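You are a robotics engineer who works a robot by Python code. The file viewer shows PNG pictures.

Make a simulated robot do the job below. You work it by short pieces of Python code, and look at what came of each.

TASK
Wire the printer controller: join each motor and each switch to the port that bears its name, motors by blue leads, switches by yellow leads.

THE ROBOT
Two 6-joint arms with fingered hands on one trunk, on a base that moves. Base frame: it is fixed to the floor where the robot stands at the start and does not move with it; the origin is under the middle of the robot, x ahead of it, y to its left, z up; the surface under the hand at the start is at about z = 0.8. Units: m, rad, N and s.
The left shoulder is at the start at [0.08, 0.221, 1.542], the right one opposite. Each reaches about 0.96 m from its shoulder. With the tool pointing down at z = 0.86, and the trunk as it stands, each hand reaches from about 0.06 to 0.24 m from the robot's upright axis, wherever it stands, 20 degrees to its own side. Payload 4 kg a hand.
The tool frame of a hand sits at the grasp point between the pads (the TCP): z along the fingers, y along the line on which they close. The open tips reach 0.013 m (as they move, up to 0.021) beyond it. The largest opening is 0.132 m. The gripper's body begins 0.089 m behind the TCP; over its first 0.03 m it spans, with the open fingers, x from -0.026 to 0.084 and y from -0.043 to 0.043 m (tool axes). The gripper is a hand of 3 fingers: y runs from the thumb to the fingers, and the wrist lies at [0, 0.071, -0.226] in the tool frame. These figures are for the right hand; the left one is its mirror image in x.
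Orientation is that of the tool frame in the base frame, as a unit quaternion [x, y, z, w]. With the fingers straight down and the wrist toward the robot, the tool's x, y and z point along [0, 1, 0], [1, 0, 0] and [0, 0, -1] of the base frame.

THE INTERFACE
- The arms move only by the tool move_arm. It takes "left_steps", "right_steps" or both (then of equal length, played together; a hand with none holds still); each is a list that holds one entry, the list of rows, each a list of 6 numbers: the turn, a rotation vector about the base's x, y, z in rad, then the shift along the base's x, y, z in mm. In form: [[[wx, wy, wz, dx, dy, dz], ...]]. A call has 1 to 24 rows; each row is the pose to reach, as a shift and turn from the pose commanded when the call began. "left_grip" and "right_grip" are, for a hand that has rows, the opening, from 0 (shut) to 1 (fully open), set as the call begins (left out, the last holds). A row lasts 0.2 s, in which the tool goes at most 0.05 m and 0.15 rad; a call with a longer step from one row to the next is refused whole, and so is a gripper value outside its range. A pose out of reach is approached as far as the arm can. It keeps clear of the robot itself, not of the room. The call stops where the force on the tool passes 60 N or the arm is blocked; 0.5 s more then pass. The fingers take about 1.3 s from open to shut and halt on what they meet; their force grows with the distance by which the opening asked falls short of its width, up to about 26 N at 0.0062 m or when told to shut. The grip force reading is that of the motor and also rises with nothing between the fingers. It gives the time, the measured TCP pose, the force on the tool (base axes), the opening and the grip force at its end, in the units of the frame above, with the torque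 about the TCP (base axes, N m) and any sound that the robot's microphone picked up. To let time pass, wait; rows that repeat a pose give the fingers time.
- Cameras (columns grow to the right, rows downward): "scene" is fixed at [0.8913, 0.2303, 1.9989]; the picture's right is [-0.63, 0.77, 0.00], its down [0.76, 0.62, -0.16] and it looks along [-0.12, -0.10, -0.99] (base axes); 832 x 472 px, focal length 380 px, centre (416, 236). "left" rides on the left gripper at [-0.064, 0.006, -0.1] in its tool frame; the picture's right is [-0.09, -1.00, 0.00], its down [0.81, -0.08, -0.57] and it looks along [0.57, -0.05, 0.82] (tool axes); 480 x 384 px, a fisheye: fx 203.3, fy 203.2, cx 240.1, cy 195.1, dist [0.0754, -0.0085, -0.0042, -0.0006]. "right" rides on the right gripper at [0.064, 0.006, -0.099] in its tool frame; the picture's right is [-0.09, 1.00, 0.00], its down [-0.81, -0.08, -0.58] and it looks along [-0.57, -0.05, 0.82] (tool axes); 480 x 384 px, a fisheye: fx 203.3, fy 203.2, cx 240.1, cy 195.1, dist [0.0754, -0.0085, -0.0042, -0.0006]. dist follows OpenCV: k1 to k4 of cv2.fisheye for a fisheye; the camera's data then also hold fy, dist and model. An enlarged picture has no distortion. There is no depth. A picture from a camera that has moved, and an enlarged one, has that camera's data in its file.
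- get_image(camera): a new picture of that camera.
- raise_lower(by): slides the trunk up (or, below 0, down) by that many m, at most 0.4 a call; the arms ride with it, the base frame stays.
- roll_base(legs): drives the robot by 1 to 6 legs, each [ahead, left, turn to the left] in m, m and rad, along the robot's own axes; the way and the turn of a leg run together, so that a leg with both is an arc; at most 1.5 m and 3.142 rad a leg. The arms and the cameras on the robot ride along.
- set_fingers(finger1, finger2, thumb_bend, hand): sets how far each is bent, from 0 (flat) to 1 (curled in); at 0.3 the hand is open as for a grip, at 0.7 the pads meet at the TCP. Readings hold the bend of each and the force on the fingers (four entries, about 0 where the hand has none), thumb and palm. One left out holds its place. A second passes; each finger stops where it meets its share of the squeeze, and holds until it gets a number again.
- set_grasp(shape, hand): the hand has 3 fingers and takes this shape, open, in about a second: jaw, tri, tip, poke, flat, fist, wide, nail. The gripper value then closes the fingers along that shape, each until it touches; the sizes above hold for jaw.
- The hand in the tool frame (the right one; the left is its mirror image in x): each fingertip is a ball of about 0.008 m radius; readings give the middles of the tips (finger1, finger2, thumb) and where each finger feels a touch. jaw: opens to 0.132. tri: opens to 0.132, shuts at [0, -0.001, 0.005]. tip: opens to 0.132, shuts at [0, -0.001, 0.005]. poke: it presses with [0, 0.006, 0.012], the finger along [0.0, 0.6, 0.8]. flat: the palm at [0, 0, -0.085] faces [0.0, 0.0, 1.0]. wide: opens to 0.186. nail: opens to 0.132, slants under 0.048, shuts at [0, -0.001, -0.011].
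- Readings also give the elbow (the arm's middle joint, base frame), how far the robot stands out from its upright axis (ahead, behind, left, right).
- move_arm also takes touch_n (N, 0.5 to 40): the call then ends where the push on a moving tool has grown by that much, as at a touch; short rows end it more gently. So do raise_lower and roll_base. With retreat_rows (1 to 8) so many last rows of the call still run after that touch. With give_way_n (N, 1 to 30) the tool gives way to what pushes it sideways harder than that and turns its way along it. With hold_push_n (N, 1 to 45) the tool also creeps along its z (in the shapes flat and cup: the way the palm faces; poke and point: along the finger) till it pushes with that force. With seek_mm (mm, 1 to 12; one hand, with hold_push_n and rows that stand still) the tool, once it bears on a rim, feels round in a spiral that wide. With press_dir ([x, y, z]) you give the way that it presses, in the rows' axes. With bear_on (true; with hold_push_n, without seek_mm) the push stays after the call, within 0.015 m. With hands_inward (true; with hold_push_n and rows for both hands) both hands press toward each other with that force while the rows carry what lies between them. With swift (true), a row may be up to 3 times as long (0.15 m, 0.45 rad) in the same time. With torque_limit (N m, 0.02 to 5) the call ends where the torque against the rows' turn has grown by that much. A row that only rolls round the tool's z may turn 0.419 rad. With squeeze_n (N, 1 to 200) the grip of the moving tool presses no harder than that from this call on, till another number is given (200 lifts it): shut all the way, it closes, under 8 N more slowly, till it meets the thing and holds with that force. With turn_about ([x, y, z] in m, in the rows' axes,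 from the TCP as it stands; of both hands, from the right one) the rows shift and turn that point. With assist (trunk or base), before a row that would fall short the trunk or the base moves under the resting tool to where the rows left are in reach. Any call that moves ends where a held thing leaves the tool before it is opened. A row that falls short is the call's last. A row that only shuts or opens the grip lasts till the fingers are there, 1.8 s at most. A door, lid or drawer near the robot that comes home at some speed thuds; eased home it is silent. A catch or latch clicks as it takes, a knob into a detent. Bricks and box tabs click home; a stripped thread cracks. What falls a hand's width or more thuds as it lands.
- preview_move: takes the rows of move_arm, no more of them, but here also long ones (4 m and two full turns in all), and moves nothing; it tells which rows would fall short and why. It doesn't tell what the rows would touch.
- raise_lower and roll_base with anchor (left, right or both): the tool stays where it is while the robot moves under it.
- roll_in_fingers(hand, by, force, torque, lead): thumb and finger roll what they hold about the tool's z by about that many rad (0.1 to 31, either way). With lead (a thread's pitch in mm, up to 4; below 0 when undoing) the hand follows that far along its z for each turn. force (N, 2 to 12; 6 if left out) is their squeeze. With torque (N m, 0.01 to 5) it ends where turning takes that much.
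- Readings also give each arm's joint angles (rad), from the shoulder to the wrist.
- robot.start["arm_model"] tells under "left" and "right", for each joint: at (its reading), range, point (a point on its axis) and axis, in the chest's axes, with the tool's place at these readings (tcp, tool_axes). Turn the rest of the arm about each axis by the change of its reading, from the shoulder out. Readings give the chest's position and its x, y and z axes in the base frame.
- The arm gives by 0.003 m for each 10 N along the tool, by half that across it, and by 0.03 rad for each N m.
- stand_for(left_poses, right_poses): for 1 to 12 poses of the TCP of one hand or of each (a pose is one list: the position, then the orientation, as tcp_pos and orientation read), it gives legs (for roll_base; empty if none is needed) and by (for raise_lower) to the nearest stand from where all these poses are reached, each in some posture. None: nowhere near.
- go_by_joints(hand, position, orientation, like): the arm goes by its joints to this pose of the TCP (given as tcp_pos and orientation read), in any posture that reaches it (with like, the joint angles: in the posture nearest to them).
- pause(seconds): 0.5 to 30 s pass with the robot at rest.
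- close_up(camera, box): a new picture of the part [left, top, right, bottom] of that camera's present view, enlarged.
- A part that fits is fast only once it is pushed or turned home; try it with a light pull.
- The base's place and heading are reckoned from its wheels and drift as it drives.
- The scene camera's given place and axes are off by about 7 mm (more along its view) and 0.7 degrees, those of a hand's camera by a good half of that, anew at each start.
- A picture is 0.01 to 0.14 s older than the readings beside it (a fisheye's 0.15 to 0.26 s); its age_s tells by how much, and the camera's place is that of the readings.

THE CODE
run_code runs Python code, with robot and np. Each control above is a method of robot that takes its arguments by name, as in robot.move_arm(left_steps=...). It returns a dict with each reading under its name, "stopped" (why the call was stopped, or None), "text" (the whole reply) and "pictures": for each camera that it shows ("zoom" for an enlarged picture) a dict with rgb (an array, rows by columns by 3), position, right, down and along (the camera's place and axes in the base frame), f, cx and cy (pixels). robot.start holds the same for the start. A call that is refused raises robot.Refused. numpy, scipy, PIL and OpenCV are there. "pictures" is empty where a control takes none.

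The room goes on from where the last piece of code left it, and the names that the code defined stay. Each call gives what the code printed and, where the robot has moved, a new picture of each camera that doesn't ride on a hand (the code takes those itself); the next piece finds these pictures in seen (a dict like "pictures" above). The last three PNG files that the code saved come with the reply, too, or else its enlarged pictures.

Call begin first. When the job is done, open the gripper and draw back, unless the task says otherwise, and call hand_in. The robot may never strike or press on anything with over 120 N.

Request:
begin()

```text
The code runs in /workdir/runs/start0.
time_s: 0.0
left_tcp_pos: [0.7279, 0.2215, 1.0104]
left_orientation: [0.685, 0.685, 0.175, 0.175]
left_wrist_force: [-0.9, 0.5, 0.6]
left_torque: [0.0, -0.04, 0.01]
left_width: 0.132
left_grip_force: 0.2
left_shape: jaw
left_bend: [0.3, 0.3, 0.3]
left_finger forces: [0.0, 0.0, 0.1, 0.0, 0.0, 0.1]
left_fingertips: [[-0.0116, 0.0741, 0.0051], [0.0121, 0.0733, 0.0046], [0.0005, -0.0747, 0.0042]]
left_joint angles: [0.0, 0.641, 0.0, 0.988, 0.0, -1.824, 0.0]
left_elbow: [0.3334, 0.2187, 1.2628]
right_tcp_pos: [0.6323, -0.0809, 0.9854]
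right_orientation: [0.707, 0.707, 0.0, -0.001]
right_wrist_force: [0.0, 0.5, 0.6]
right_torque: [0.01, 0.0, 0.01]
right_width: 0.1318
right_grip_force: 0.0
right_shape: jaw
right_bend: [0.3, 0.3, 0.3]
right_finger forces: [0.0, 0.0, 0.0, 0.1, 0.0, 0.0]
right_fingertips: [[0.0128, 0.075, 0.0053], [-0.0119, 0.0739, 0.0054], [0.0, -0.0749, 0.0041]]
right_joint angles: [-0.222, 0.862, 0.0, 0.483, 0.157, -2.025, 0.241]
right_elbow: [0.3847, -0.1507, 1.3261]
trunk travel left (down, up): [-0.794, 0.046]
robot x, y, heading: [-0.0029, 0.0021, 0.003]
stands out: [0.807, 0.29, 0.293, 0.306]
chest position: [0.0052, -0.0, 1.5424]
chest axes: [[1.0, 0.0, -0.0038], [0.0, 1.0, -0.0004], [0.0038, 0.0004, 1.0]]
at 0 s; pictures: scene
```

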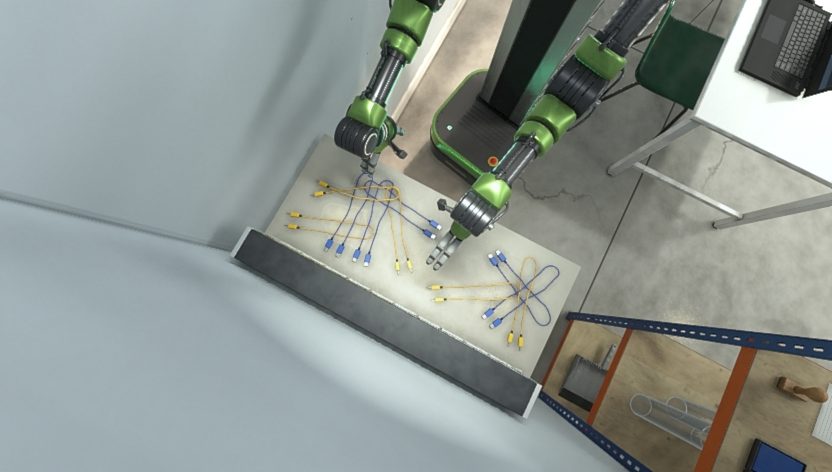

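```python
from PIL import Image
import cv2, json
print(robot.start.keys())
def save(p,name,scale=1):
    im=Image.fromarray(p['rgb'] if isinstance(p,dict) else p)
    if scale!=1: im=im.resize((int(im.width*scale),int(im.height*scale)),Image.LANCZOS)
    im.save(name)
z=robot.close_up(camera='scene',box=[220,120,600,430])
print(z['text'])
save(z['pictures']['zoom'],'a.png')
l=robot.get_image(camera='left'); r=robot.get_image(camera='right')
save(l['pictures']['left'],'l.png',2); save(r['pictures']['right'],'r.png',2)
print({k:v for k,v in l['pictures']['left'].items() if k!='rgb'})
print(robot.start['arm_model'])
```

```text
dict_keys(['stopped', 'text', 'time_s', 'left_tcp_pos', 'left_orientation', 'left_wrist_force', 'left_torque', 'left_width', 'left_grip_force', 'left_shape', 'left_bend', 'left_finger forces', 'left_fingertips', 'left_joint angles', 'left_elbow', 'right_tcp_pos', 'right_orientation', 'right_wrist_force', 'right_torque', 'right_width', 'right_grip_force', 'right_shape', 'right_bend', 'right_finger forces', 'right_fingertips', 'right_joint angles', 'right_elbow', 'trunk travel left (down, up)', 'robot x, y, heading', 'stands out', 'chest position', 'chest axes', 'pictures', 'arm_model'])
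1.52 times; it has an f, cx and cy of its own
{'position': array([0.6872, 0.1575, 1.1027]), 'right': array([-0.8748, -0.0914, -0.4758]), 'down': array([-0.3399,  0.8155,  0.4685]), 'along': array([ 0.3451,  0.5716, -0.7444]), 'f': 203.3, 'cx': 240.1, 'cy': 195.1, 'fy': 203.2, 'dist': array([ 0.0754, -0.0085, -0.0042, -0.0006]), 'model': 'fisheye', 'age_s': 0.219}
{'left': {'at': [0.0, 0.64001, 0.0, 0.98855, -0.00017, -1.82422, 0.0], 'range': [[-1.8675, 1.8675], [-1.15192, 2.16421], [0.0, 0.0], [0.03491, 2.56563], [-2.86234, 2.86234], [-2.00713, 2.00713], [-3.00197, 3.00197]], 'point': [[0.0738, 0.2202, 0.1041], [0.0742, 0.2202, 0.0005], [0.1417, 0.2202, -0.0895], [0.3296, 0.2203, -0.2766], [0.4412, 0.2203, -0.3077], [0.6733, 0.2203, -0.2934], [0.66, 0.2203, -0.3621]], 'axis': [[-0.0038, -0.0004, 1.0], [0.0, -1.0, -0.0004], [0.0, 0.0, 0.0], [0.0, -1.0, -0.0004], [-0.9981, 0.0001, -0.0616], [0.0, -1.0, -0.0005], [0.1905, -0.0005, 0.9817]], 'slides': [False, False, False, False, False, False, False], 'tcp': [0.7209, 0.2204, -0.525], 'tool_axes': [[0.0, 1.0, 0.0005], [0.8745, -0.0003, 0.4851], [0.4851, 0.0004, -0.8745]]}, 'right': {'at': [-0.22253, 0.86289, 0.0, 0.48311, 0.15778, -2.02476, 0.24155], 'range': [[-1.8675, 1.8675], [-1.15192, 2.16421], [0.0, 0.0], [0.03491, 2.56563], [-2.86234, 2.86234], [-2.00713, 2.00713], [-3.00197, 3.00197]], 'point': [[0.0738, -0.2215, 0.1039], [0.0742, -0.2215, 0.0003], [0.1578, -0.2026, -0.0725], [0.3769, -0.1531, -0.2135], [0.473, -0.1314, -0.2745], [0.6943, -0.0813, -0.3255], [0.6496, -0.0813, -0.3794]], 'axis': [[0.0038, 0.0004, -1.0], [0.2206, -0.9754, 0.0004], [0.0, 0.0, 0.0], [0.2206, -0.9754, 0.0004], [0.9517, 0.2152, -0.2192], [0.1843, -0.9709, -0.1529], [-0.6381, 0.0001, -0.7699]], 'slides': [False, False, False, False, False, False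, False], 'tcp': [0.625, -0.0813, -0.5515], 'tool_axes': [[-0.0001, 1.0, 0.0003], [1.0, 0.0001, 0.0061], [0.0061, 0.0003, -1.0]]}}
at 0 s; pictures: a.png, l.png, r.png
```

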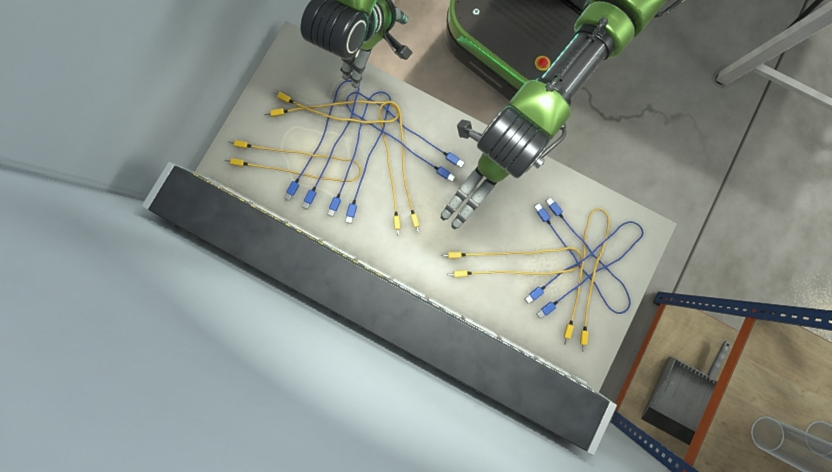

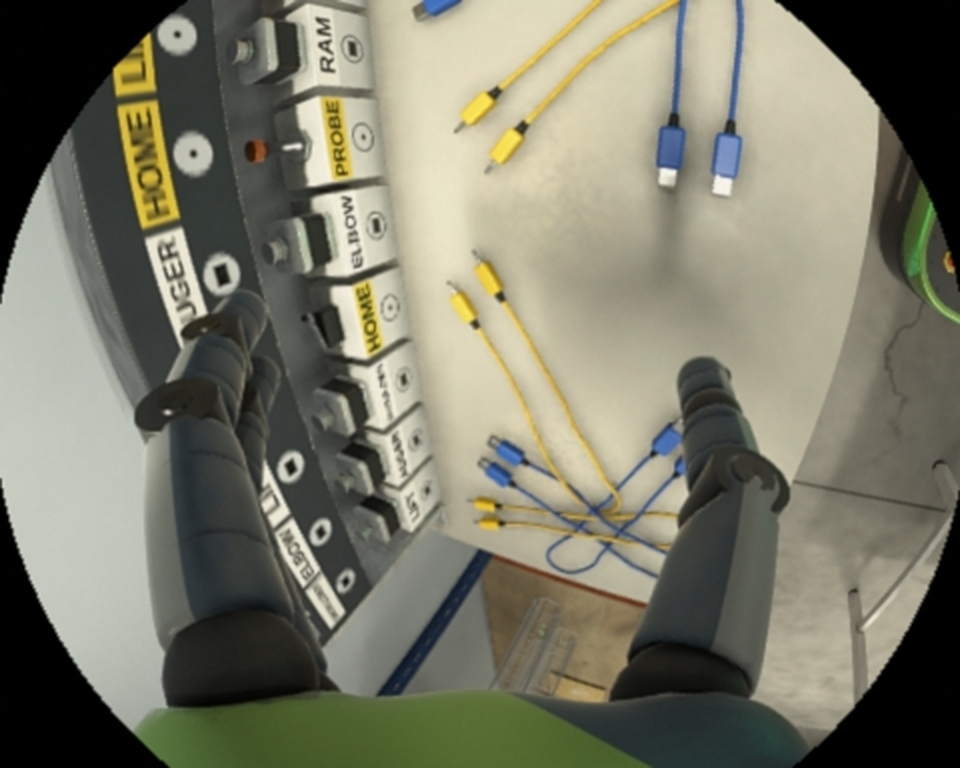

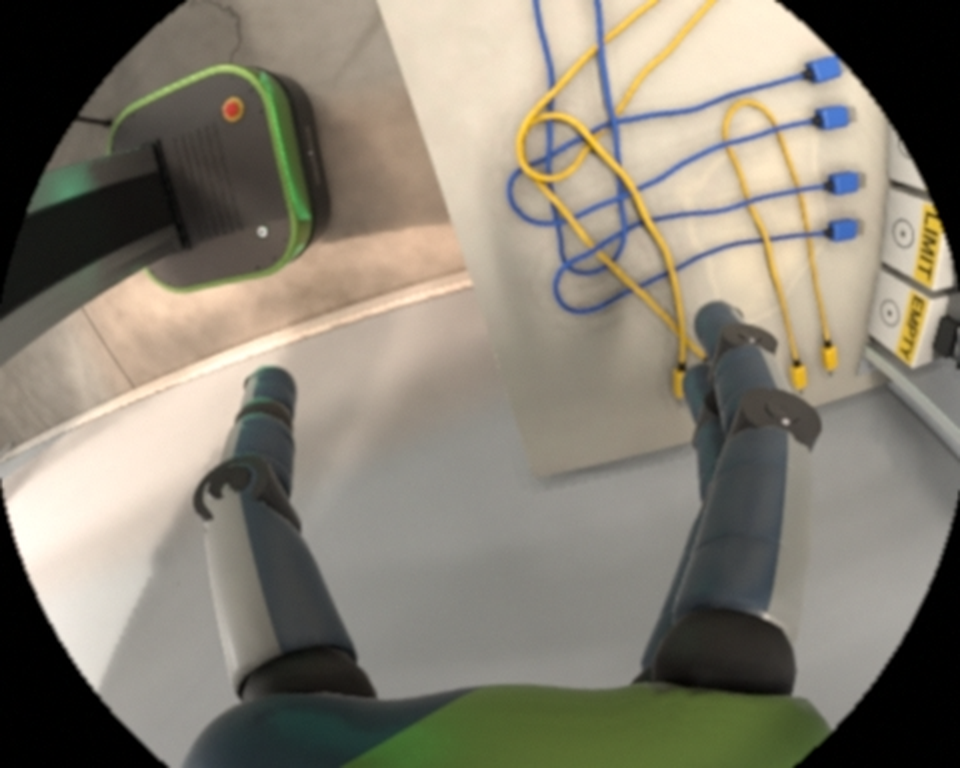

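```python
import time
z=robot.close_up(camera='scene',box=[270,160,450,290]); save(z['pictures']['zoom'],'a.png')
z=robot.close_up(camera='scene',box=[410,235,580,365]); save(z['pictures']['zoom'],'b.png')
z=robot.close_up(camera='left',box=[60,0,260,200]); save(z['pictures']['zoom'],'c.png')
print({k:v for k,v in z['pictures']['zoom'].items() if k!='rgb'}, z['pictures']['zoom']['rgb'].shape)
print({k:v for k,v in robot.start['pictures']['scene'].items() if k!='rgb'})
```

```text
{'position': array([0.6872, 0.1575, 1.1027]), 'right': array([-0.8748, -0.0914, -0.4758]), 'down': array([-0.3399,  0.8155,  0.4685]), 'along': array([ 0.3451,  0.5716, -0.7444]), 'f': 210.9, 'cx': 452.1, 'cy': 452.1, 'age_s': 0.219} (480, 480, 3)
{'position': array([0.8913, 0.2303, 1.9989]), 'right': array([-0.6328,  0.7743,  0.    ]), 'down': array([ 0.7648,  0.625 , -0.1562]), 'along': array([-0.121 , -0.0989, -0.9877]), 'f': 380.0, 'cx': 416.0, 'cy': 236.0, 'age_s': 0.093}
at 0 s; pictures: a.png, b.png, c.png
```

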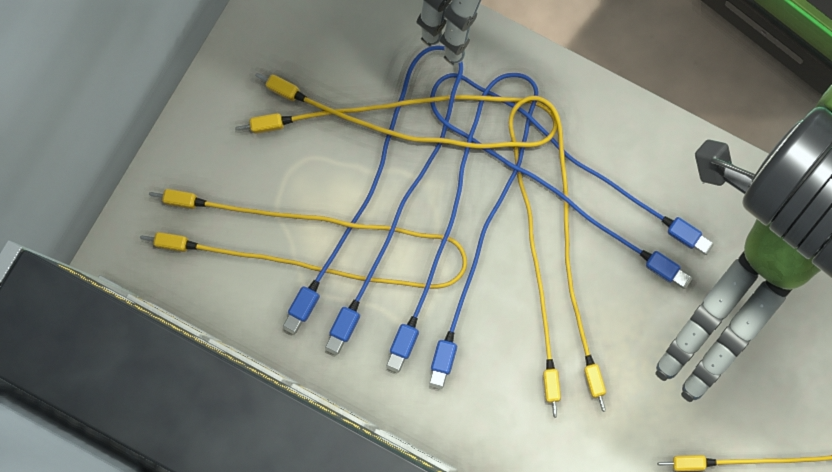

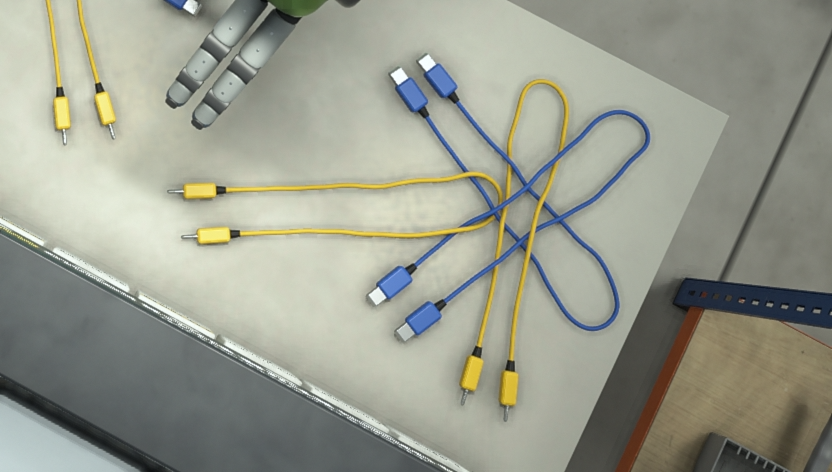

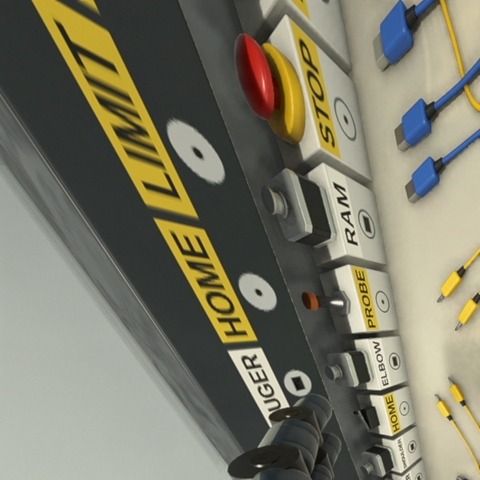

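```python
from scipy.spatial.transform import Rotation as Rot
from PIL import ImageDraw
def camR(p): return np.array([p['right'],p['down'],p['along']],float)
def proj(p,P):
    P=np.asarray(P,float); q=(P-np.asarray(p['position']))@camR(p).T
    if p.get('model')=='fisheye':
        r=np.hypot(q[...,0],q[...,1]); th=np.arctan2(r,q[...,2]); k=p['dist']
        td=th*(1+k[0]*th**2+k[1]*th**4+k[2]*th**6+k[3]*th**8)
        s=td/np.maximum(r,1e-12)
        return np.stack([p['cx']+p['f']*q[...,0]*s,p['cy']+p['fy']*q[...,1]*s],-1)
    z=np.where(q[...,2]>1e-6,q[...,2],1e-6)
    return np.stack([p['cx']+p['f']*q[...,0]/z,p['cy']+p['f']*q[...,1]/z],-1)
def ray(p,uv):
    uv=np.asarray(uv,float)
    if p.get('model')=='fisheye':
        x=(uv[...,0]-p['cx'])/p['f']; y=(uv[...,1]-p['cy'])/p['fy']; td=np.hypot(x,y); th=td.copy(); k=p['dist']
        for i in range(20):
            th=th-(th*(1+k[0]*th**2+k[1]*th**4+k[2]*th**6+k[3]*th**8)-td)/(1+3*k[0]*th**2+5*k[1]*th**4+7*k[2]*th**6+9*k[3]*th**8)
        s=np.sin(th)/np.maximum(td,1e-12); d=np.stack([x*s,y*s,np.cos(th)],-1)
    else:
        d=np.stack([(uv[...,0]-p['cx'])/p['f'],(uv[...,1]-p['cy'])/p['f'],np.ones(uv.shape[:-1])],-1)
    d=d@camR(p); return d/np.linalg.norm(d,axis=-1,keepdims=True)
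def onplane(p,uv,P0,n):
    d=ray(p,uv); o=np.asarray(p['position']); n=np.asarray(n,float)
    t=((np.asarray(P0)-o)@n)/(d@n); return o+d*np.asarray(t)[...,None]
def onz(p,uv,z): return onplane(p,uv,[0,0,z],[0,0,1])
def tri(obs):
    A=np.zeros((3,3));b=np.zeros(3)
    for p,uv in obs:
        d=ray(p,uv);M=np.eye(3)-np.outer(d,d);A+=M;b+=M@np.asarray(p['position'])
    X=np.linalg.solve(A,b)
    return X,[float(np.linalg.norm(np.cross(ray(p,uv),X-p['position']))) for p,uv in obs]
def ortho(p,O,ex,ey,w,h,res):
    # picture of a plane: pixel (i,j) -> O+ex*i*res+ey*j*res
    I,J=np.meshgrid(np.arange(w),np.arange(h))
    P=np.asarray(O,float)+I[...,None]*res*np.asarray(ex,float)+J[...,None]*res*np.asarray(ey,float)
    uv=proj(p,P).astype(np.float32)
    return cv2.remap(p['rgb'],uv[...,0],uv[...,1],cv2.INTER_CUBIC)
def topview(p,x0,x1,y0,y1,z,res=0.001,grid=0.05):
    # up = +x, left = +y
    w=int((y1-y0)/res);h=int((x1-x0)/res)
    im=Image.fromarray(ortho(p,[x1,y1,z],[0,-1,0],[-1,0,0],w,h,res)); d=ImageDraw.Draw(im)
    if grid:
        for x in np.arange(np.ceil(x0/grid)*grid,x1,grid):
            j=(x1-x)/res; d.line([0,j,8,j],fill=(255,0,0)); d.text((10,j-5),'%.2f'%x,fill=(255,0,0))
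            for y in np.arange(np.ceil(y0/grid)*grid,y1,grid):
                i=(y1-y)/res; d.point([(i,j),(i+1,j),(i-1,j),(i,j+1),(i,j-1)],fill=(255,0,0))
        for y in np.arange(np.ceil(y0/grid)*grid,y1,grid):
            i=(y1-y)/res; d.line([i,0,i,8],fill=(255,0,0)); d.text((i-12,10),'%.2f'%y,fill=(255,0,0))
    return np.array(im)
zs=robot.close_up(camera='scene',box=[220,120,600,430])['pictures']['zoom']
save(topview(zs,0.45,1.15,-0.4,0.8,0.8,0.001),'a.png')
```

```text
at 0 s; pictures: a.png
```

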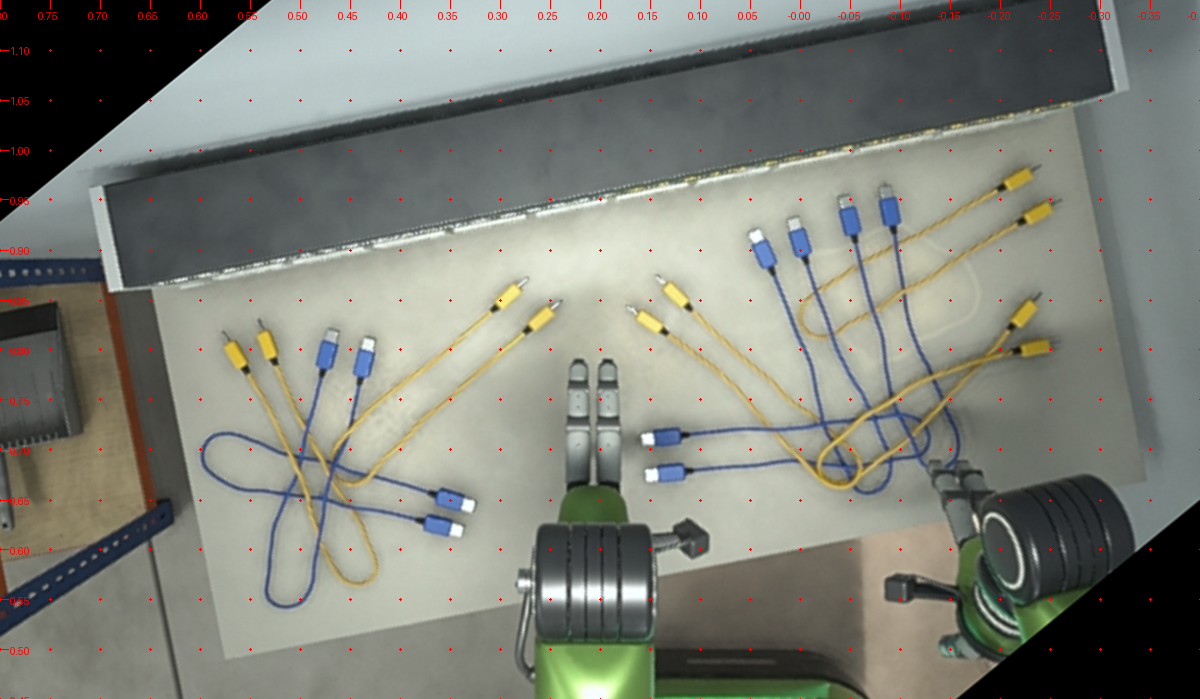

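```python
from scipy.optimize import least_squares
AM=robot.start['arm_model']
S={'r':robot.start}
def upd(r):
    if 'left_tcp_pos' in r or 'right_tcp_pos' in r:
        d=dict(S['r']); d.update(r); S['r']=d
    return r
def pose(h): 
    r=S['r']; return np.array(r[h+'_tcp_pos']),Rot.from_quat(r[h+'_orientation']).as_matrix()
def chest():
    r=S['r']; return np.array(r['chest position']),np.array(r['chest axes']).T
IDX=[0,1,3,4,5,6]
def fk(h,q,ch=None,pts=False):
    m=AM[h]; R=np.eye(3); t=np.zeros(3); P=[]
    for i in IDX:
        a=np.array(m['axis'][i]); a=a/np.linalg.norm(a); p=np.array(m['point'][i])
        P.append(R@p+t)
        Ri=Rot.from_rotvec(a*(q[i]-m['at'][i])).as_matrix()
        t=R@(p-Ri@p)+t; R=R@Ri
    cp,cR=ch if ch is not None else chest()
    pos=cp+cR@(R@np.array(m['tcp'])+t); Ro=cR@R@np.array(m['tool_axes']).T
    if pts: return pos,Ro,[cp+cR@x for x in P]
    return pos,Ro
def ik(h,pos,R,ch=None,q0=None):
    m=AM[h]; q0=np.array(S['r'][h+'_joint angles'] if q0 is None else q0,float)
    lo=np.array([m['range'][i][0] for i in IDX]);hi=np.array([m['range'][i][1] for i in IDX])
    def f(x):
        q=np.zeros(7);q[IDX]=x;p,Ro=fk(h,q,ch)
        return np.r_[p-pos,0.2*Rot.from_matrix(Ro@R.T).as_rotvec()]
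    s=least_squares(f,np.clip(q0[IDX],lo+1e-3,hi-1e-3),bounds=(lo,hi),max_nfev=60)
    q=np.zeros(7);q[IDX]=s.x
    return q,np.linalg.norm(s.fun),float(np.min(np.minimum(s.x-lo,hi-s.x)))
for h in ['left','right']:
    p,R=fk(h,S['r'][h+'_joint angles']); print(p,pose(h)[0],Rot.from_matrix(R@pose(h)[1].T).as_rotvec())
np.set_printoptions(precision=4,suppress=True,linewidth=160)
def Rz(a): return Rot.from_rotvec([0,0,a]).as_matrix()
def gripR(h,yaw,tilt):
    # plug axis along heading yaw; fingers tilted 'tilt' from straight down toward the heading; camera on the upper side
    f=np.array([np.cos(yaw),np.sin(yaw),0]); l=np.array([-np.sin(yaw),np.cos(yaw),0]); up=np.array([0,0,1.])
    z=np.sin(tilt)*f-np.cos(tilt)*up; y=-l if h=='right' else l
    return np.array([np.cross(y,z),y,z]).T
d=np.radians
for cz in [1.54,1.35,1.2]:
  for tilt in [0,30,50]:
    out=[]
    for u,v,z in [(0.7,-0.4,0.83),(0.7,-0.2,0.83),(0.7,0,0.83),(0.7,0.2,0.83),(0.7,-0.4,1.0),(0.7,0,1.0),(0.45,-0.2,0.81)]:
        best=min([ik('right',np.array([u,v,z]),gripR('right',0,d(tilt)),(np.array([0,0,cz]),np.eye(3)),q0) for q0 in ([0,0.6,0,1,0,-1,0],[0,0.6,0,1,-1,-1,1.],[0,0.6,0,1,1,-1,-1.])],key=lambda t:round(t[1],3)-0.0001*t[2])
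        out.append('%.3f/%.2f'%best[1:])
    print(cz,tilt,out,best[0])
```

```text
[0.72454106 0.2201502  1.01500644] [0.7279 0.2215 1.0104] [-7.22413321e-05 -3.06867276e-03 -4.50325190e-05]
[ 0.62764606 -0.08207034  0.98803043] [ 0.6323 -0.0809  0.9854] [-0.00216709 -0.00267328  0.000204  ]
1.54 0 ['0.079/0.18', '0.054/0.18', '0.066/0.18', '0.117/0.18', '0.015/0.18', '0.000/0.40', '0.000/0.57'] [ 0.1315  0.0598  0.      1.2211  0.6977 -1.4349  1.2867]
1.54 30 ['0.039/0.18', '0.007/0.18', '0.021/0.18', '0.083/0.18', '0.000/0.51', '0.000/0.98', '0.000/0.94'] [ 0.1873 -0.2031  0.      1.3974  0.9286 -1.0692  0.77  ]
1.54 50 ['0.037/0.18', '0.005/0.18', '0.018/0.18', '0.082/0.18', '0.000/0.68', '0.000/1.25', '0.000/0.88'] [ 0.2416 -0.2672  0.      1.2759  1.3171 -0.9095  0.157 ]
1.35 0 ['0.010/0.18', '0.000/0.42', '0.000/0.56', '0.039/0.18', '0.001/0.00', '0.000/0.30', '0.000/0.14'] [ 0.131   0.0023  0.      1.8503  0.7296 -1.872   1.6598]
1.35 30 ['0.000/0.47', '0.000/0.66', '0.000/0.93', '0.000/0.65', '0.000/0.18', '0.000/0.55', '0.000/0.51'] [ 0.1865 -0.3066  0.      2.0547  0.7871 -1.4371  1.2095]
1.35 50 ['0.000/0.65', '0.000/0.94', '0.000/1.21', '0.000/0.81', '0.000/0.40', '0.000/0.82', '0.000/0.55'] [ 0.2404 -0.464   0.      2.0177  1.0022 -1.1337  0.7446]
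1.2 0 ['0.000/0.03', '0.000/0.10', '0.000/0.33', '0.007/0.18', '0.029/0.00', '0.000/0.09', '0.035/0.00'] [ 0.1273  0.0626  0.      2.1955  0.8362 -2.0071  1.9697]
1.2 30 ['0.000/0.21', '0.000/0.37', '0.000/0.59', '0.000/0.89', '0.002/0.00', '0.000/0.28', '0.000/0.16'] [ 0.1858 -0.1709  0.      2.4026  0.7999 -1.7792  1.5532]
1.2 50 ['0.000/0.43', '0.000/0.66', '0.000/0.85', '0.000/1.15', '0.000/0.22', '0.000/0.53', '0.000/0.14'] [ 0.2395 -0.4174  0.      2.4305  0.8843 -1.4062  1.1335]
at 0 s; pictures: none, as the robot has not moved
```

```python
CMD={}
def rows_to(h,pos,R,step=0.03,astep=0.12,n=None,start=None):
    p0,R0=start if start is not None else pose(h)
    dp=np.asarray(pos,float)-p0; rv=Rot.from_matrix(R@R0.T).as_rotvec() if R is not None else np.zeros(3)
    if n is None: n=max(1,int(np.ceil(max(np.linalg.norm(dp)/step,np.linalg.norm(rv)/astep))))
    return [list(np.r_[rv*k/n,dp*1000*k/n]) for k in range(1,n+1)]
def brief(r,h):
    return '%s pos %s F %s T %s w %.4f g %.1f stop=%s'%(h,np.array(r[h+'_tcp_pos']),np.array(r[h+'_wrist_force']),np.array(r[h+'_torque']),r[h+'_width'],r[h+'_grip_force'],r['stopped'])
def extra(r):
    skip=('time_s','left_','right_','trunk travel','robot x','stands out','chest ')
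    return [l for l in r['text'].split('\n') if l and not l.startswith(skip)]
def mv(h,rows,grip=None,verbose=True,**kw):
    a={h+'_steps':[[[float(x) for x in row] for row in rows]]}
    if grip is not None: a[h+'_grip']=float(grip)
    r=upd(robot.move_arm(**a,**kw))
    ex=extra(r)
    if verbose or r['stopped']: print(brief(r,h),ex if ex else '')
    elif ex: print(ex)
    return r
def goto(h,pos,R=None,step=0.03,astep=0.12,grip=None,verbose=True,**kw):
    if R is None: R=pose(h)[1]
    for it in range(6):
        rows=rows_to(h,pos,R,step,astep)
        r=mv(h,rows[:24],grip,verbose and len(rows)<=24,**kw)
        if r['stopped'] or len(rows)<=24: break
    p,Ro=pose(h); e=np.linalg.norm(p-pos); ea=np.linalg.norm(Rot.from_matrix(R@Ro.T).as_rotvec())
    if e>0.003 or ea>0.02: print('  goto err',round(e,4),round(ea,3))
    return r
def img(c): return robot.get_image(camera=c)['pictures'][c]
def zoom(c,box): return robot.close_up(camera=c,box=[int(round(b)) for b in box])['pictures']['zoom']
r=upd(robot.roll_base(legs=[[0,0,0.191]]))
print(r['text'])
```

```text
time_s: 1.3
left_tcp_pos: [0.672, 0.3572, 1.0119]
left_orientation: [0.614, 0.749, 0.191, 0.157]
left_wrist_force: [-0.4, -0.2, 0.2]
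left_torque: [0.02, -0.03, 0.0]
left_width: 0.132
left_grip_force: 0.1
left_shape: jaw
left_bend: [0.3, 0.3, 0.3]
left_finger forces: [0.0, 0.0, 0.1, 0.0, 0.0, 0.0]
left_fingertips: [[-0.0116, 0.0741, 0.0051], [0.0121, 0.0733, 0.0046], [0.0005, -0.0747, 0.0042]]
left_joint angles: [0.0, 0.642, 0.0, 0.984, 0.0, -1.824, 0.0]
left_elbow: [0.2869, 0.2825, 1.2649]
right_tcp_pos: [0.6369, 0.0427, 0.9851]
right_orientation: [0.635, 0.773, -0.002, -0.001]
right_wrist_force: [-0.4, -1.1, -0.4]
right_torque: [0.01, 0.01, -0.02]
right_width: 0.1318
right_grip_force: 0.1
right_shape: jaw
right_bend: [0.3, 0.3, 0.3]
right_finger forces: [0.1, 0.0, 0.0, 0.1, 0.0, 0.0]
right_fingertips: [[0.0128, 0.075, 0.0053], [-0.0119, 0.0739, 0.0054], [0.0, -0.0749, 0.0041]]
right_joint angles: [-0.222, 0.866, 0.0, 0.478, 0.157, -2.025, 0.241]
right_elbow: [0.4051, -0.0736, 1.3285]
trunk travel left (down, up): [-0.794, 0.046]
robot x, y, heading: [-0.0013, -0.0005, 0.2]
stands out: [0.808, 0.29, 0.291, 0.308]
chest position: [0.0065, -0.0006, 1.5416]
chest axes: [[0.9809, 0.1943, -0.0039], [-0.1943, 0.9809, 0.0012], [0.004, -0.0005, 1.0]]
at 1 s; pictures: scene
```

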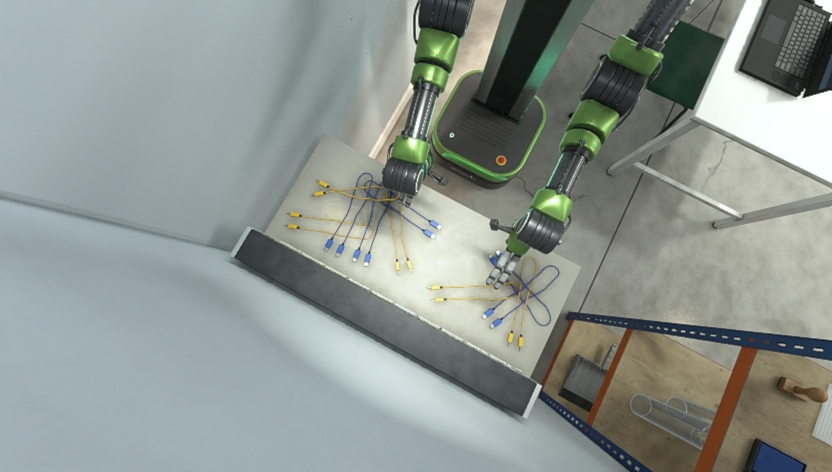

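```python
TH=0.194; RT=Rz(TH)   # table -> base
def pose(h):
    r=S['r']; return RT.T@np.array(r[h+'_tcp_pos']),RT.T@Rot.from_quat(r[h+'_orientation']).as_matrix()
def chest():
    r=S['r']; return RT.T@np.array(r['chest position']),RT.T@np.array(r['chest axes']).T
def force(h,r=None): return RT.T@np.array((r or S['r'])[h+'_wrist_force'])
def torque(h,r=None): return RT.T@np.array((r or S['r'])[h+'_torque'])
def tocam(p):
    p=dict(p)
    for k in ['position','right','down','along']: p[k]=RT.T@np.array(p[k],float)
    return p
def img(c): return tocam(robot.get_image(camera=c)['pictures'][c])
def zoom(c,box): return tocam(robot.close_up(camera=c,box=[int(round(b)) for b in box])['pictures']['zoom'])
def brief(r,h):
    return '%s pos %s F %s T %s w %.4f g %.1f stop=%s'%(h,RT.T@np.array(r[h+'_tcp_pos']),force(h,r).round(1),torque(h,r).round(2),r[h+'_width'],r[h+'_grip_force'],r['stopped'])
def brow(rows): return [[[float(x) for x in np.r_[RT@np.array(row[:3],float),RT@np.array(row[3:],float)]] for row in rows]]
def mv(h,rows,grip=None,verbose=True,**kw):
    a={h+'_steps':brow(rows)}
    if grip is not None: a[h+'_grip']=float(grip)
    for k in ('press_dir','turn_about'):
        if k in kw: kw[k]=[float(x) for x in RT@np.array(kw[k],float)]
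    r=upd(robot.move_arm(**a,**kw))
    ex=extra(r)
    if verbose or r['stopped']: print(brief(r,h),ex if ex else '')
    elif ex: print(ex)
    return r
def prev(h,pos,R):
    rows=rows_to(h,pos,R,n=12)
    print(robot.preview_move(**{h+'_steps':brow(rows)})['text'])
    q=np.array(S['r'][h+'_joint angles']); p0,R0=pose(h)
    for row in rows[1::2]:
        q,e,m=ik(h,p0+np.array(row[3:])/1000,Rot.from_rotvec(row[:3]).as_matrix()@R0,q0=q)
        P=fk(h,q,pts=True)[2]
        print('  ',q.round(2),round(e,3),round(m,2),'elbow',P[2].round(2),'wrist',P[4].round(2))
np.set_printoptions(precision=4,suppress=True,linewidth=160)
print(pose('left'),pose('right'))
prev('right',np.array([0.74,-0.2,1.02]),gripR('right',0,d(80)))
prev('left',np.array([0.74,0.2,1.02]),gripR('left',0,d(80)))
```

```text
(array([0.7283, 0.2209, 1.0119]), array([[-0.0033,  0.8776,  0.4793],
       [ 1.    ,  0.0032,  0.001 ],
       [-0.0006,  0.4793, -0.8776]])) (array([ 0.6332, -0.0809,  0.9851]), array([[-0.0014,  1.    , -0.0044],
       [ 1.    ,  0.0014, -0.001 ],
       [-0.001 , -0.0044, -1.    ]]))
right hand would fall short: row 1, 2, 3 (row 1: joint 5 at its end (1 is at the shoulder); short by 0.01 m and 0.14 rad; another posture of the arm reaches the last pose; with assist the robot looks for a place from which the rows are in reach)
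right fingertips at the last pose, as now bent (base frame): [[0.782, -0.126, 1.033], [0.778, -0.127, 1.01], [0.751, 0.02, 1.022]]
   [-0.12  0.65  0.    0.89  0.36 -2.    0.34] 0.0 0.01 elbow [ 0.34 -0.19  1.27] wrist [ 0.68 -0.15  1.22]
   [-0.02  0.5   0.    1.13  0.54 -1.85  0.4 ] 0.0 0.16 elbow [ 0.29 -0.22  1.23] wrist [ 0.64 -0.21  1.21]
   [ 0.06  0.38  0.    1.25  0.72 -1.62  0.41] 0.0 0.38 elbow [ 0.25 -0.23  1.21] wrist [ 0.6  -0.25  1.19]
   [ 0.12  0.28  0.    1.29  0.92 -1.35  0.36] 0.0 0.66 elbow [ 0.22 -0.24  1.19] wrist [ 0.56 -0.28  1.15]
   [ 0.14  0.22  0.    1.24  1.19 -1.05  0.21] 0.0 0.95 elbow [ 0.2  -0.24  1.18] wrist [ 0.53 -0.28  1.11]
   [ 0.11  0.22  0.    1.09  1.63 -0.81 -0.12] 0.0 1.06 elbow [ 0.2  -0.24  1.18] wrist [ 0.52 -0.27  1.06]
every row is in reach
left fingertips at the last pose, as now bent (base frame): [[0.679, 0.413, 1.031], [0.675, 0.412, 1.007], [0.704, 0.266, 1.019]]
   [ 0.07  0.56  0.    1.09  0.24 -1.73  0.1 ] 0.0 0.28 elbow [0.31 0.23 1.24] wrist [0.65 0.26 1.23]
   [ 0.12  0.47  0.    1.18  0.46 -1.59  0.18] 0.0 0.42 elbow [0.28 0.24 1.22] wrist [0.62 0.29 1.21]
   [ 0.16  0.38  0.    1.22  0.69 -1.41  0.22] 0.0 0.59 elbow [0.25 0.25 1.21] wrist [0.59 0.3  1.18]
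   [ 0.18  0.3   0.    1.22  0.93 -1.21  0.2 ] 0.0 0.8 elbow [0.23 0.25 1.2 ] wrist [0.56 0.3  1.14]
   [ 0.16  0.25  0.    1.18  1.23 -0.99  0.1 ] 0.0 1.01 elbow [0.21 0.24 1.19] wrist [0.54 0.29 1.1 ]
   [ 0.12  0.22  0.    1.08  1.64 -0.82 -0.12] 0.0 1.05 elbow [0.2  0.23 1.19] wrist [0.52 0.27 1.06]
at 1 s; pictures: scene
```

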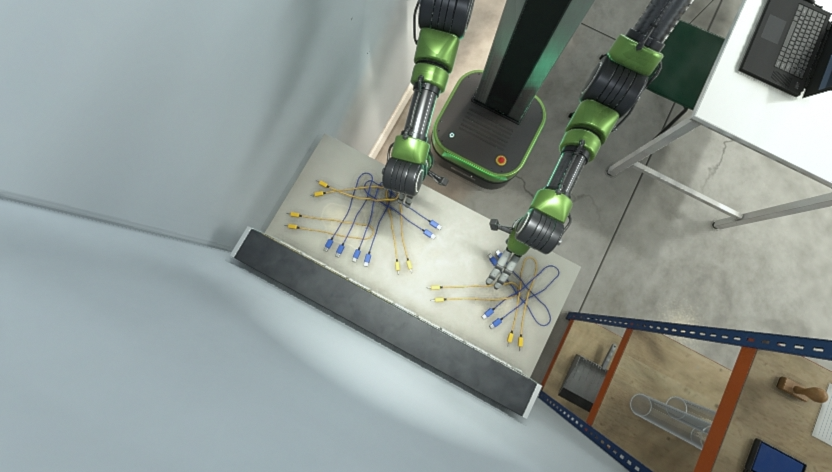

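```python
p,R=pose('right')
goto('right',np.array([0.71,-0.11,1.02]),Rot.from_rotvec([0,-0.5,0]).as_matrix()@R)
goto('right',np.array([0.76,-0.2,1.0]),gripR('right',0,d(85)))
goto('left',np.array([0.76,0.2,1.0]),gripR('left',0,d(85)))
L0=img('left');R0_=img('right')
save(L0,'l.png',2);save(R0_,'r.png',2)
```

```text
right pos [ 0.6378 -0.0826  0.9858] F [-0.3  0.1  0.1] T [ 0.01 -0.03  0.01] w 0.1318 g 0.1 stop=None ['right hand out of reach, approached as far as the arm can: row 1 (row 1: joint 5 at its end (1 is at the shoulder); short by 0.013 m and 0.07 rad)', "right joints allow a turn about the tool's z of: [2.793, -3.142]"]
  goto err 0.0844 0.474
right pos [ 0.6422 -0.0853  0.9874] F [-0.3 -0.5  0.3] T [-0.01 -0.02  0.02] w 0.1318 g 0.1 stop=None ['right hand out of reach, approached as far as the arm can: row 1 (row 1: joint 5 at its end (1 is at the shoulder); short by 0.005 m and 0.07 rad)', "right joints allow a turn about the tool's z of: [2.618, -3.316]"]
  goto err 0.1649 1.979
left pos [0.7604 0.2004 1.0009] F [-0.4  0.7  0.4] T [ 0.01 -0.01  0.01] w 0.1320 g 0.0 stop=None ["left joints allow a turn about the tool's z of: [3.665, -0.524]"]
at 7 s; pictures: scene, l.png, r.png
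```

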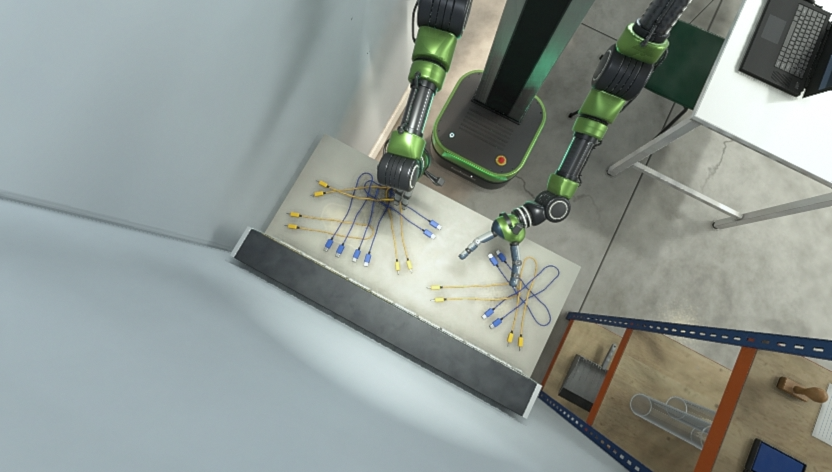

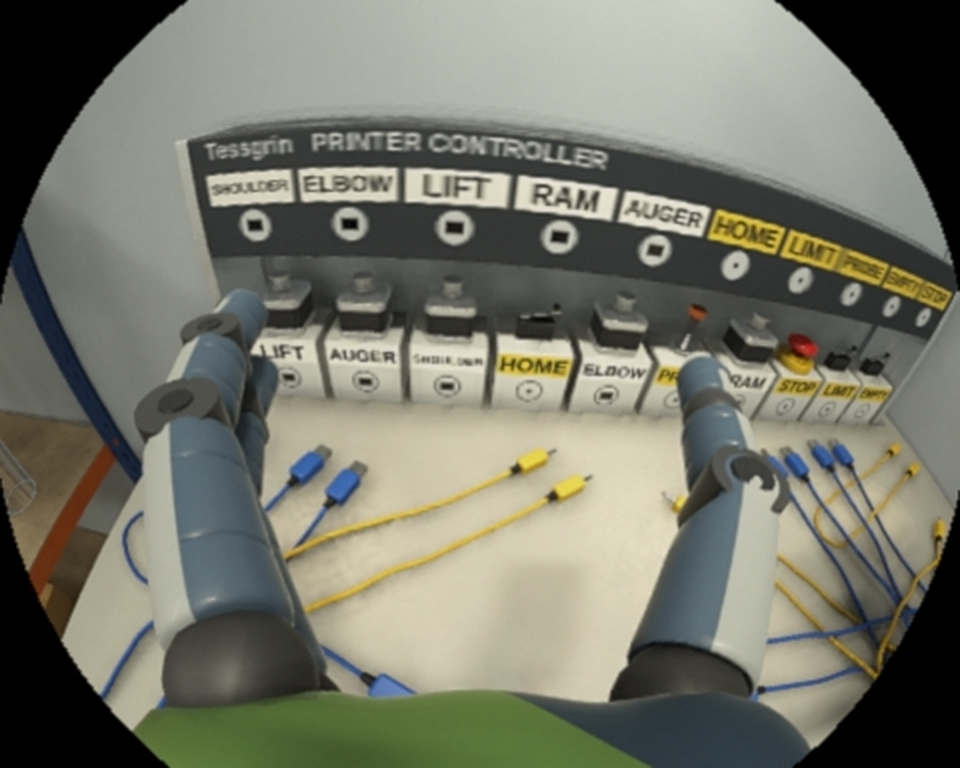

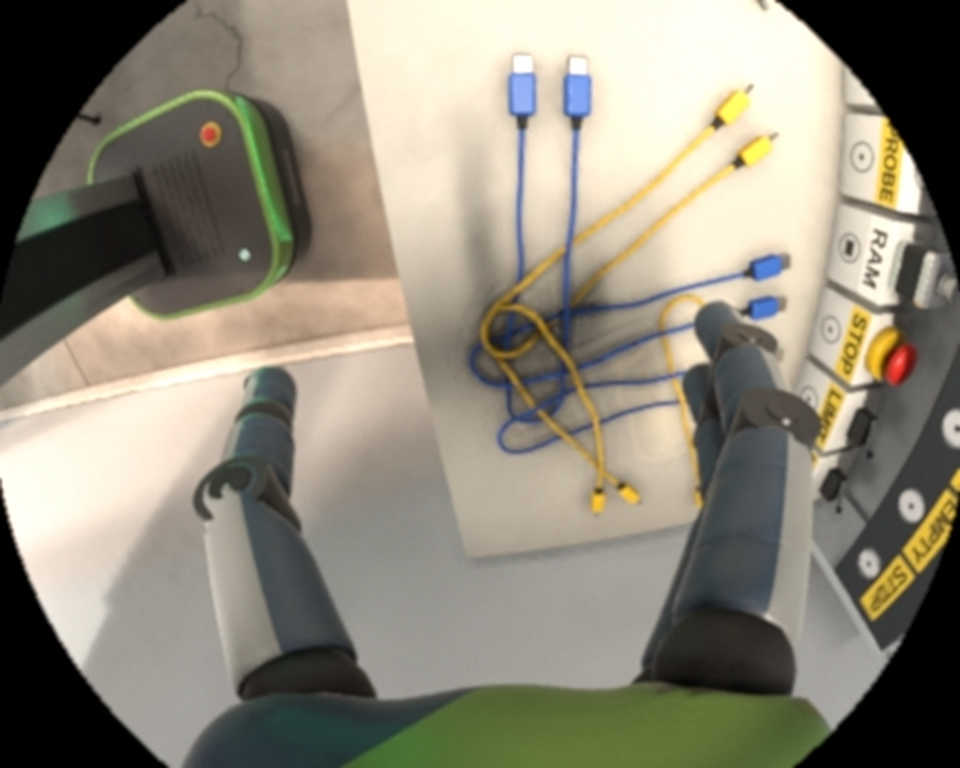

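```python
def gbj(h,pos,R,like=None):
    a=dict(hand=h,position=[float(x) for x in RT@np.array(pos)],orientation=[float(x) for x in Rot.from_matrix(RT@R).as_quat()])
    if like is not None: a['like']=[float(x) for x in like]
    r=upd(robot.go_by_joints(**a)); print(brief(r,h),extra(r)); return r
print(S['r']['right_joint angles'])
gbj('right',[0.72,-0.2,1.03],gripR('right',0,d(75)),like=[0.11,0.22,0,1.09,1.5,-0.85,-0.05])
goto('right',np.array([0.76,-0.2,1.0]),gripR('right',0,d(85)))
R0_=img('right');save(R0_,'r.png',2)
print(S['r']['right_joint angles'],S['r']['left_joint angles'],chest())
```

```text
[-0.199, 0.815, 0.0, 0.588, 0.187, -2.023, 0.25]
right pos [ 0.7204 -0.1994  1.03  ] F [ 0.6 -0.2 -0.4] T [ 0.02  0.01 -0.01] w 0.1318 g 0.1 stop=None []
right pos [ 0.7616 -0.1986  1.0003] F [1.2 0.8 0.3] T [-0.02 -0.01 -0.01] w 0.1318 g 0.1 stop=None ["right joints allow a turn about the tool's z of: [0.524, -3.665]"]
[0.11, 0.346, 0.0, 0.778, 1.895, -0.867, -0.492] [0.106, 0.34, 0.0, 0.796, 1.878, -0.86, -0.471] (array([ 0.005 , -0.0004,  1.542 ]), array([[ 1.    , -0.0013,  0.0031],
       [ 0.0013,  1.    ,  0.    ],
       [-0.003 ,  0.    ,  1.    ]]))
at 11 s; pictures: scene, r.png
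```

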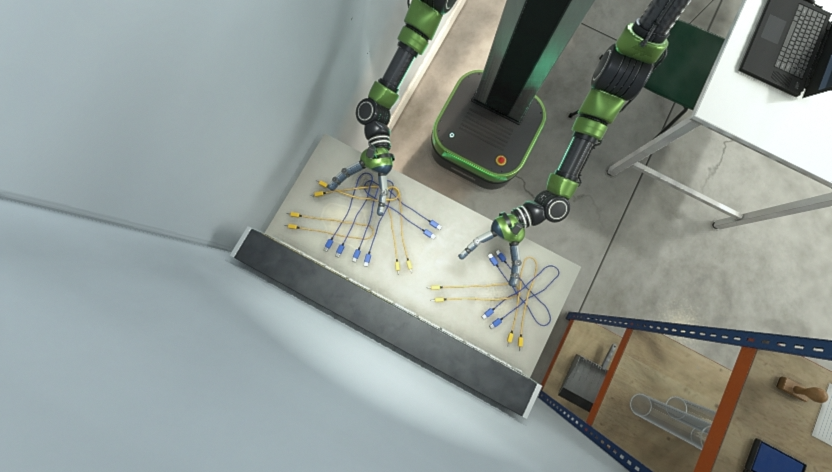

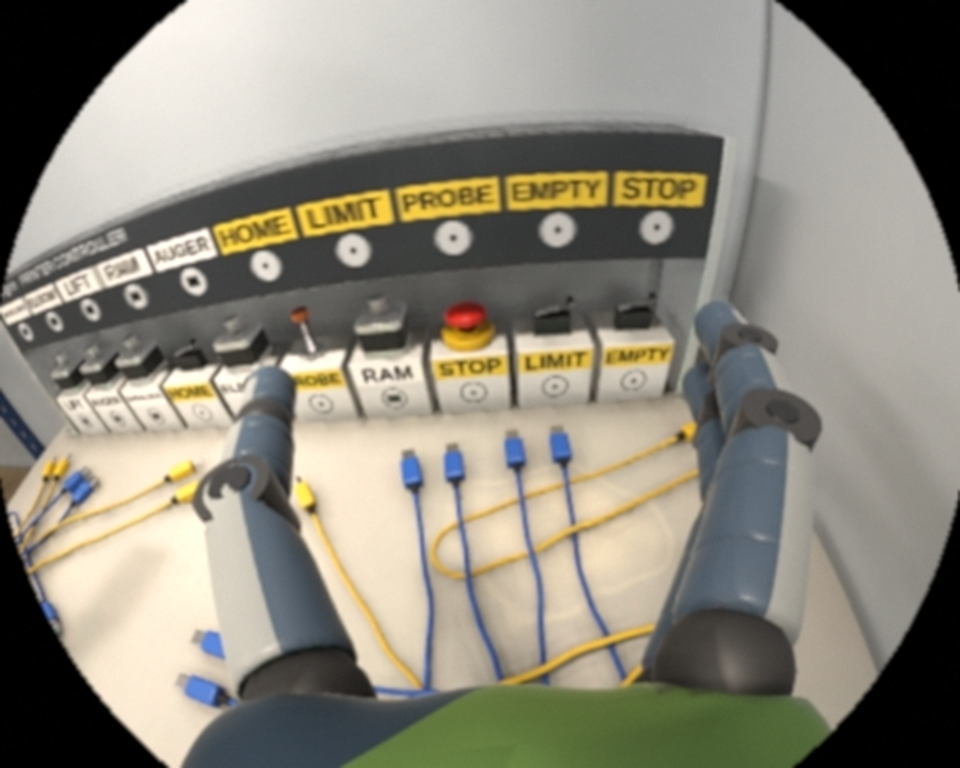

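```python
L0=img('left')
for n,a,b in [('pRAM',(559,237),(135,295)),('pAUGER',(655,250),(194,281)),('pHOME',(735,265),(265,266)),('pLIMIT',(800,280),(353,250)),('pPROBE',(851,294),(453,238)),('dSTOP',(786,406),(473,392)),('dHOME',(529,390),(203,412)),('dSHOULDER',(447,386),(155,416))]:
    print(n,*tri([(L0,np.array(a)/2-0.25),(R0_,np.array(b)/2-0.25)]))
z=zoom('left',[195,85,295,135]);save(z,'a.png',2); print(z['rgb'].shape,z['f'])
z=zoom('left',[130,170,210,260]);save(z,'b.png',2)
z=zoom('right',[180,180,300,260]);save(z,'c.png',2)
```

```text
pRAM [0.9673 0.1386 0.9778] [0.0021127659242020213, 0.0021127659242019745]
pAUGER [0.9674 0.0586 0.9776] [0.003227151691121718, 0.003227151691121536]
pHOME [ 0.9665 -0.0193  0.978 ] [0.003783687185025693, 0.0037836871850253475]
pLIMIT [ 0.967  -0.0982  0.9784] [0.0038970537756499754, 0.0038970537756500166]
pPROBE [ 0.9675 -0.1769  0.9782] [0.0044162896273100775, 0.0044162896273100515]
dSTOP [ 0.9661 -0.1766  0.8276] [0.004141415467888197, 0.004141415467888157]
dHOME [0.9693 0.1375 0.823 ] [0.0023849821095105702, 0.002384982109510505]
dSHOULDER [0.9669 0.2175 0.8236] [0.001757971848110261, 0.0017579718481101666]
(480, 480, 3) 883.5
at 11 s; pictures: a.png, b.png, c.png
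```

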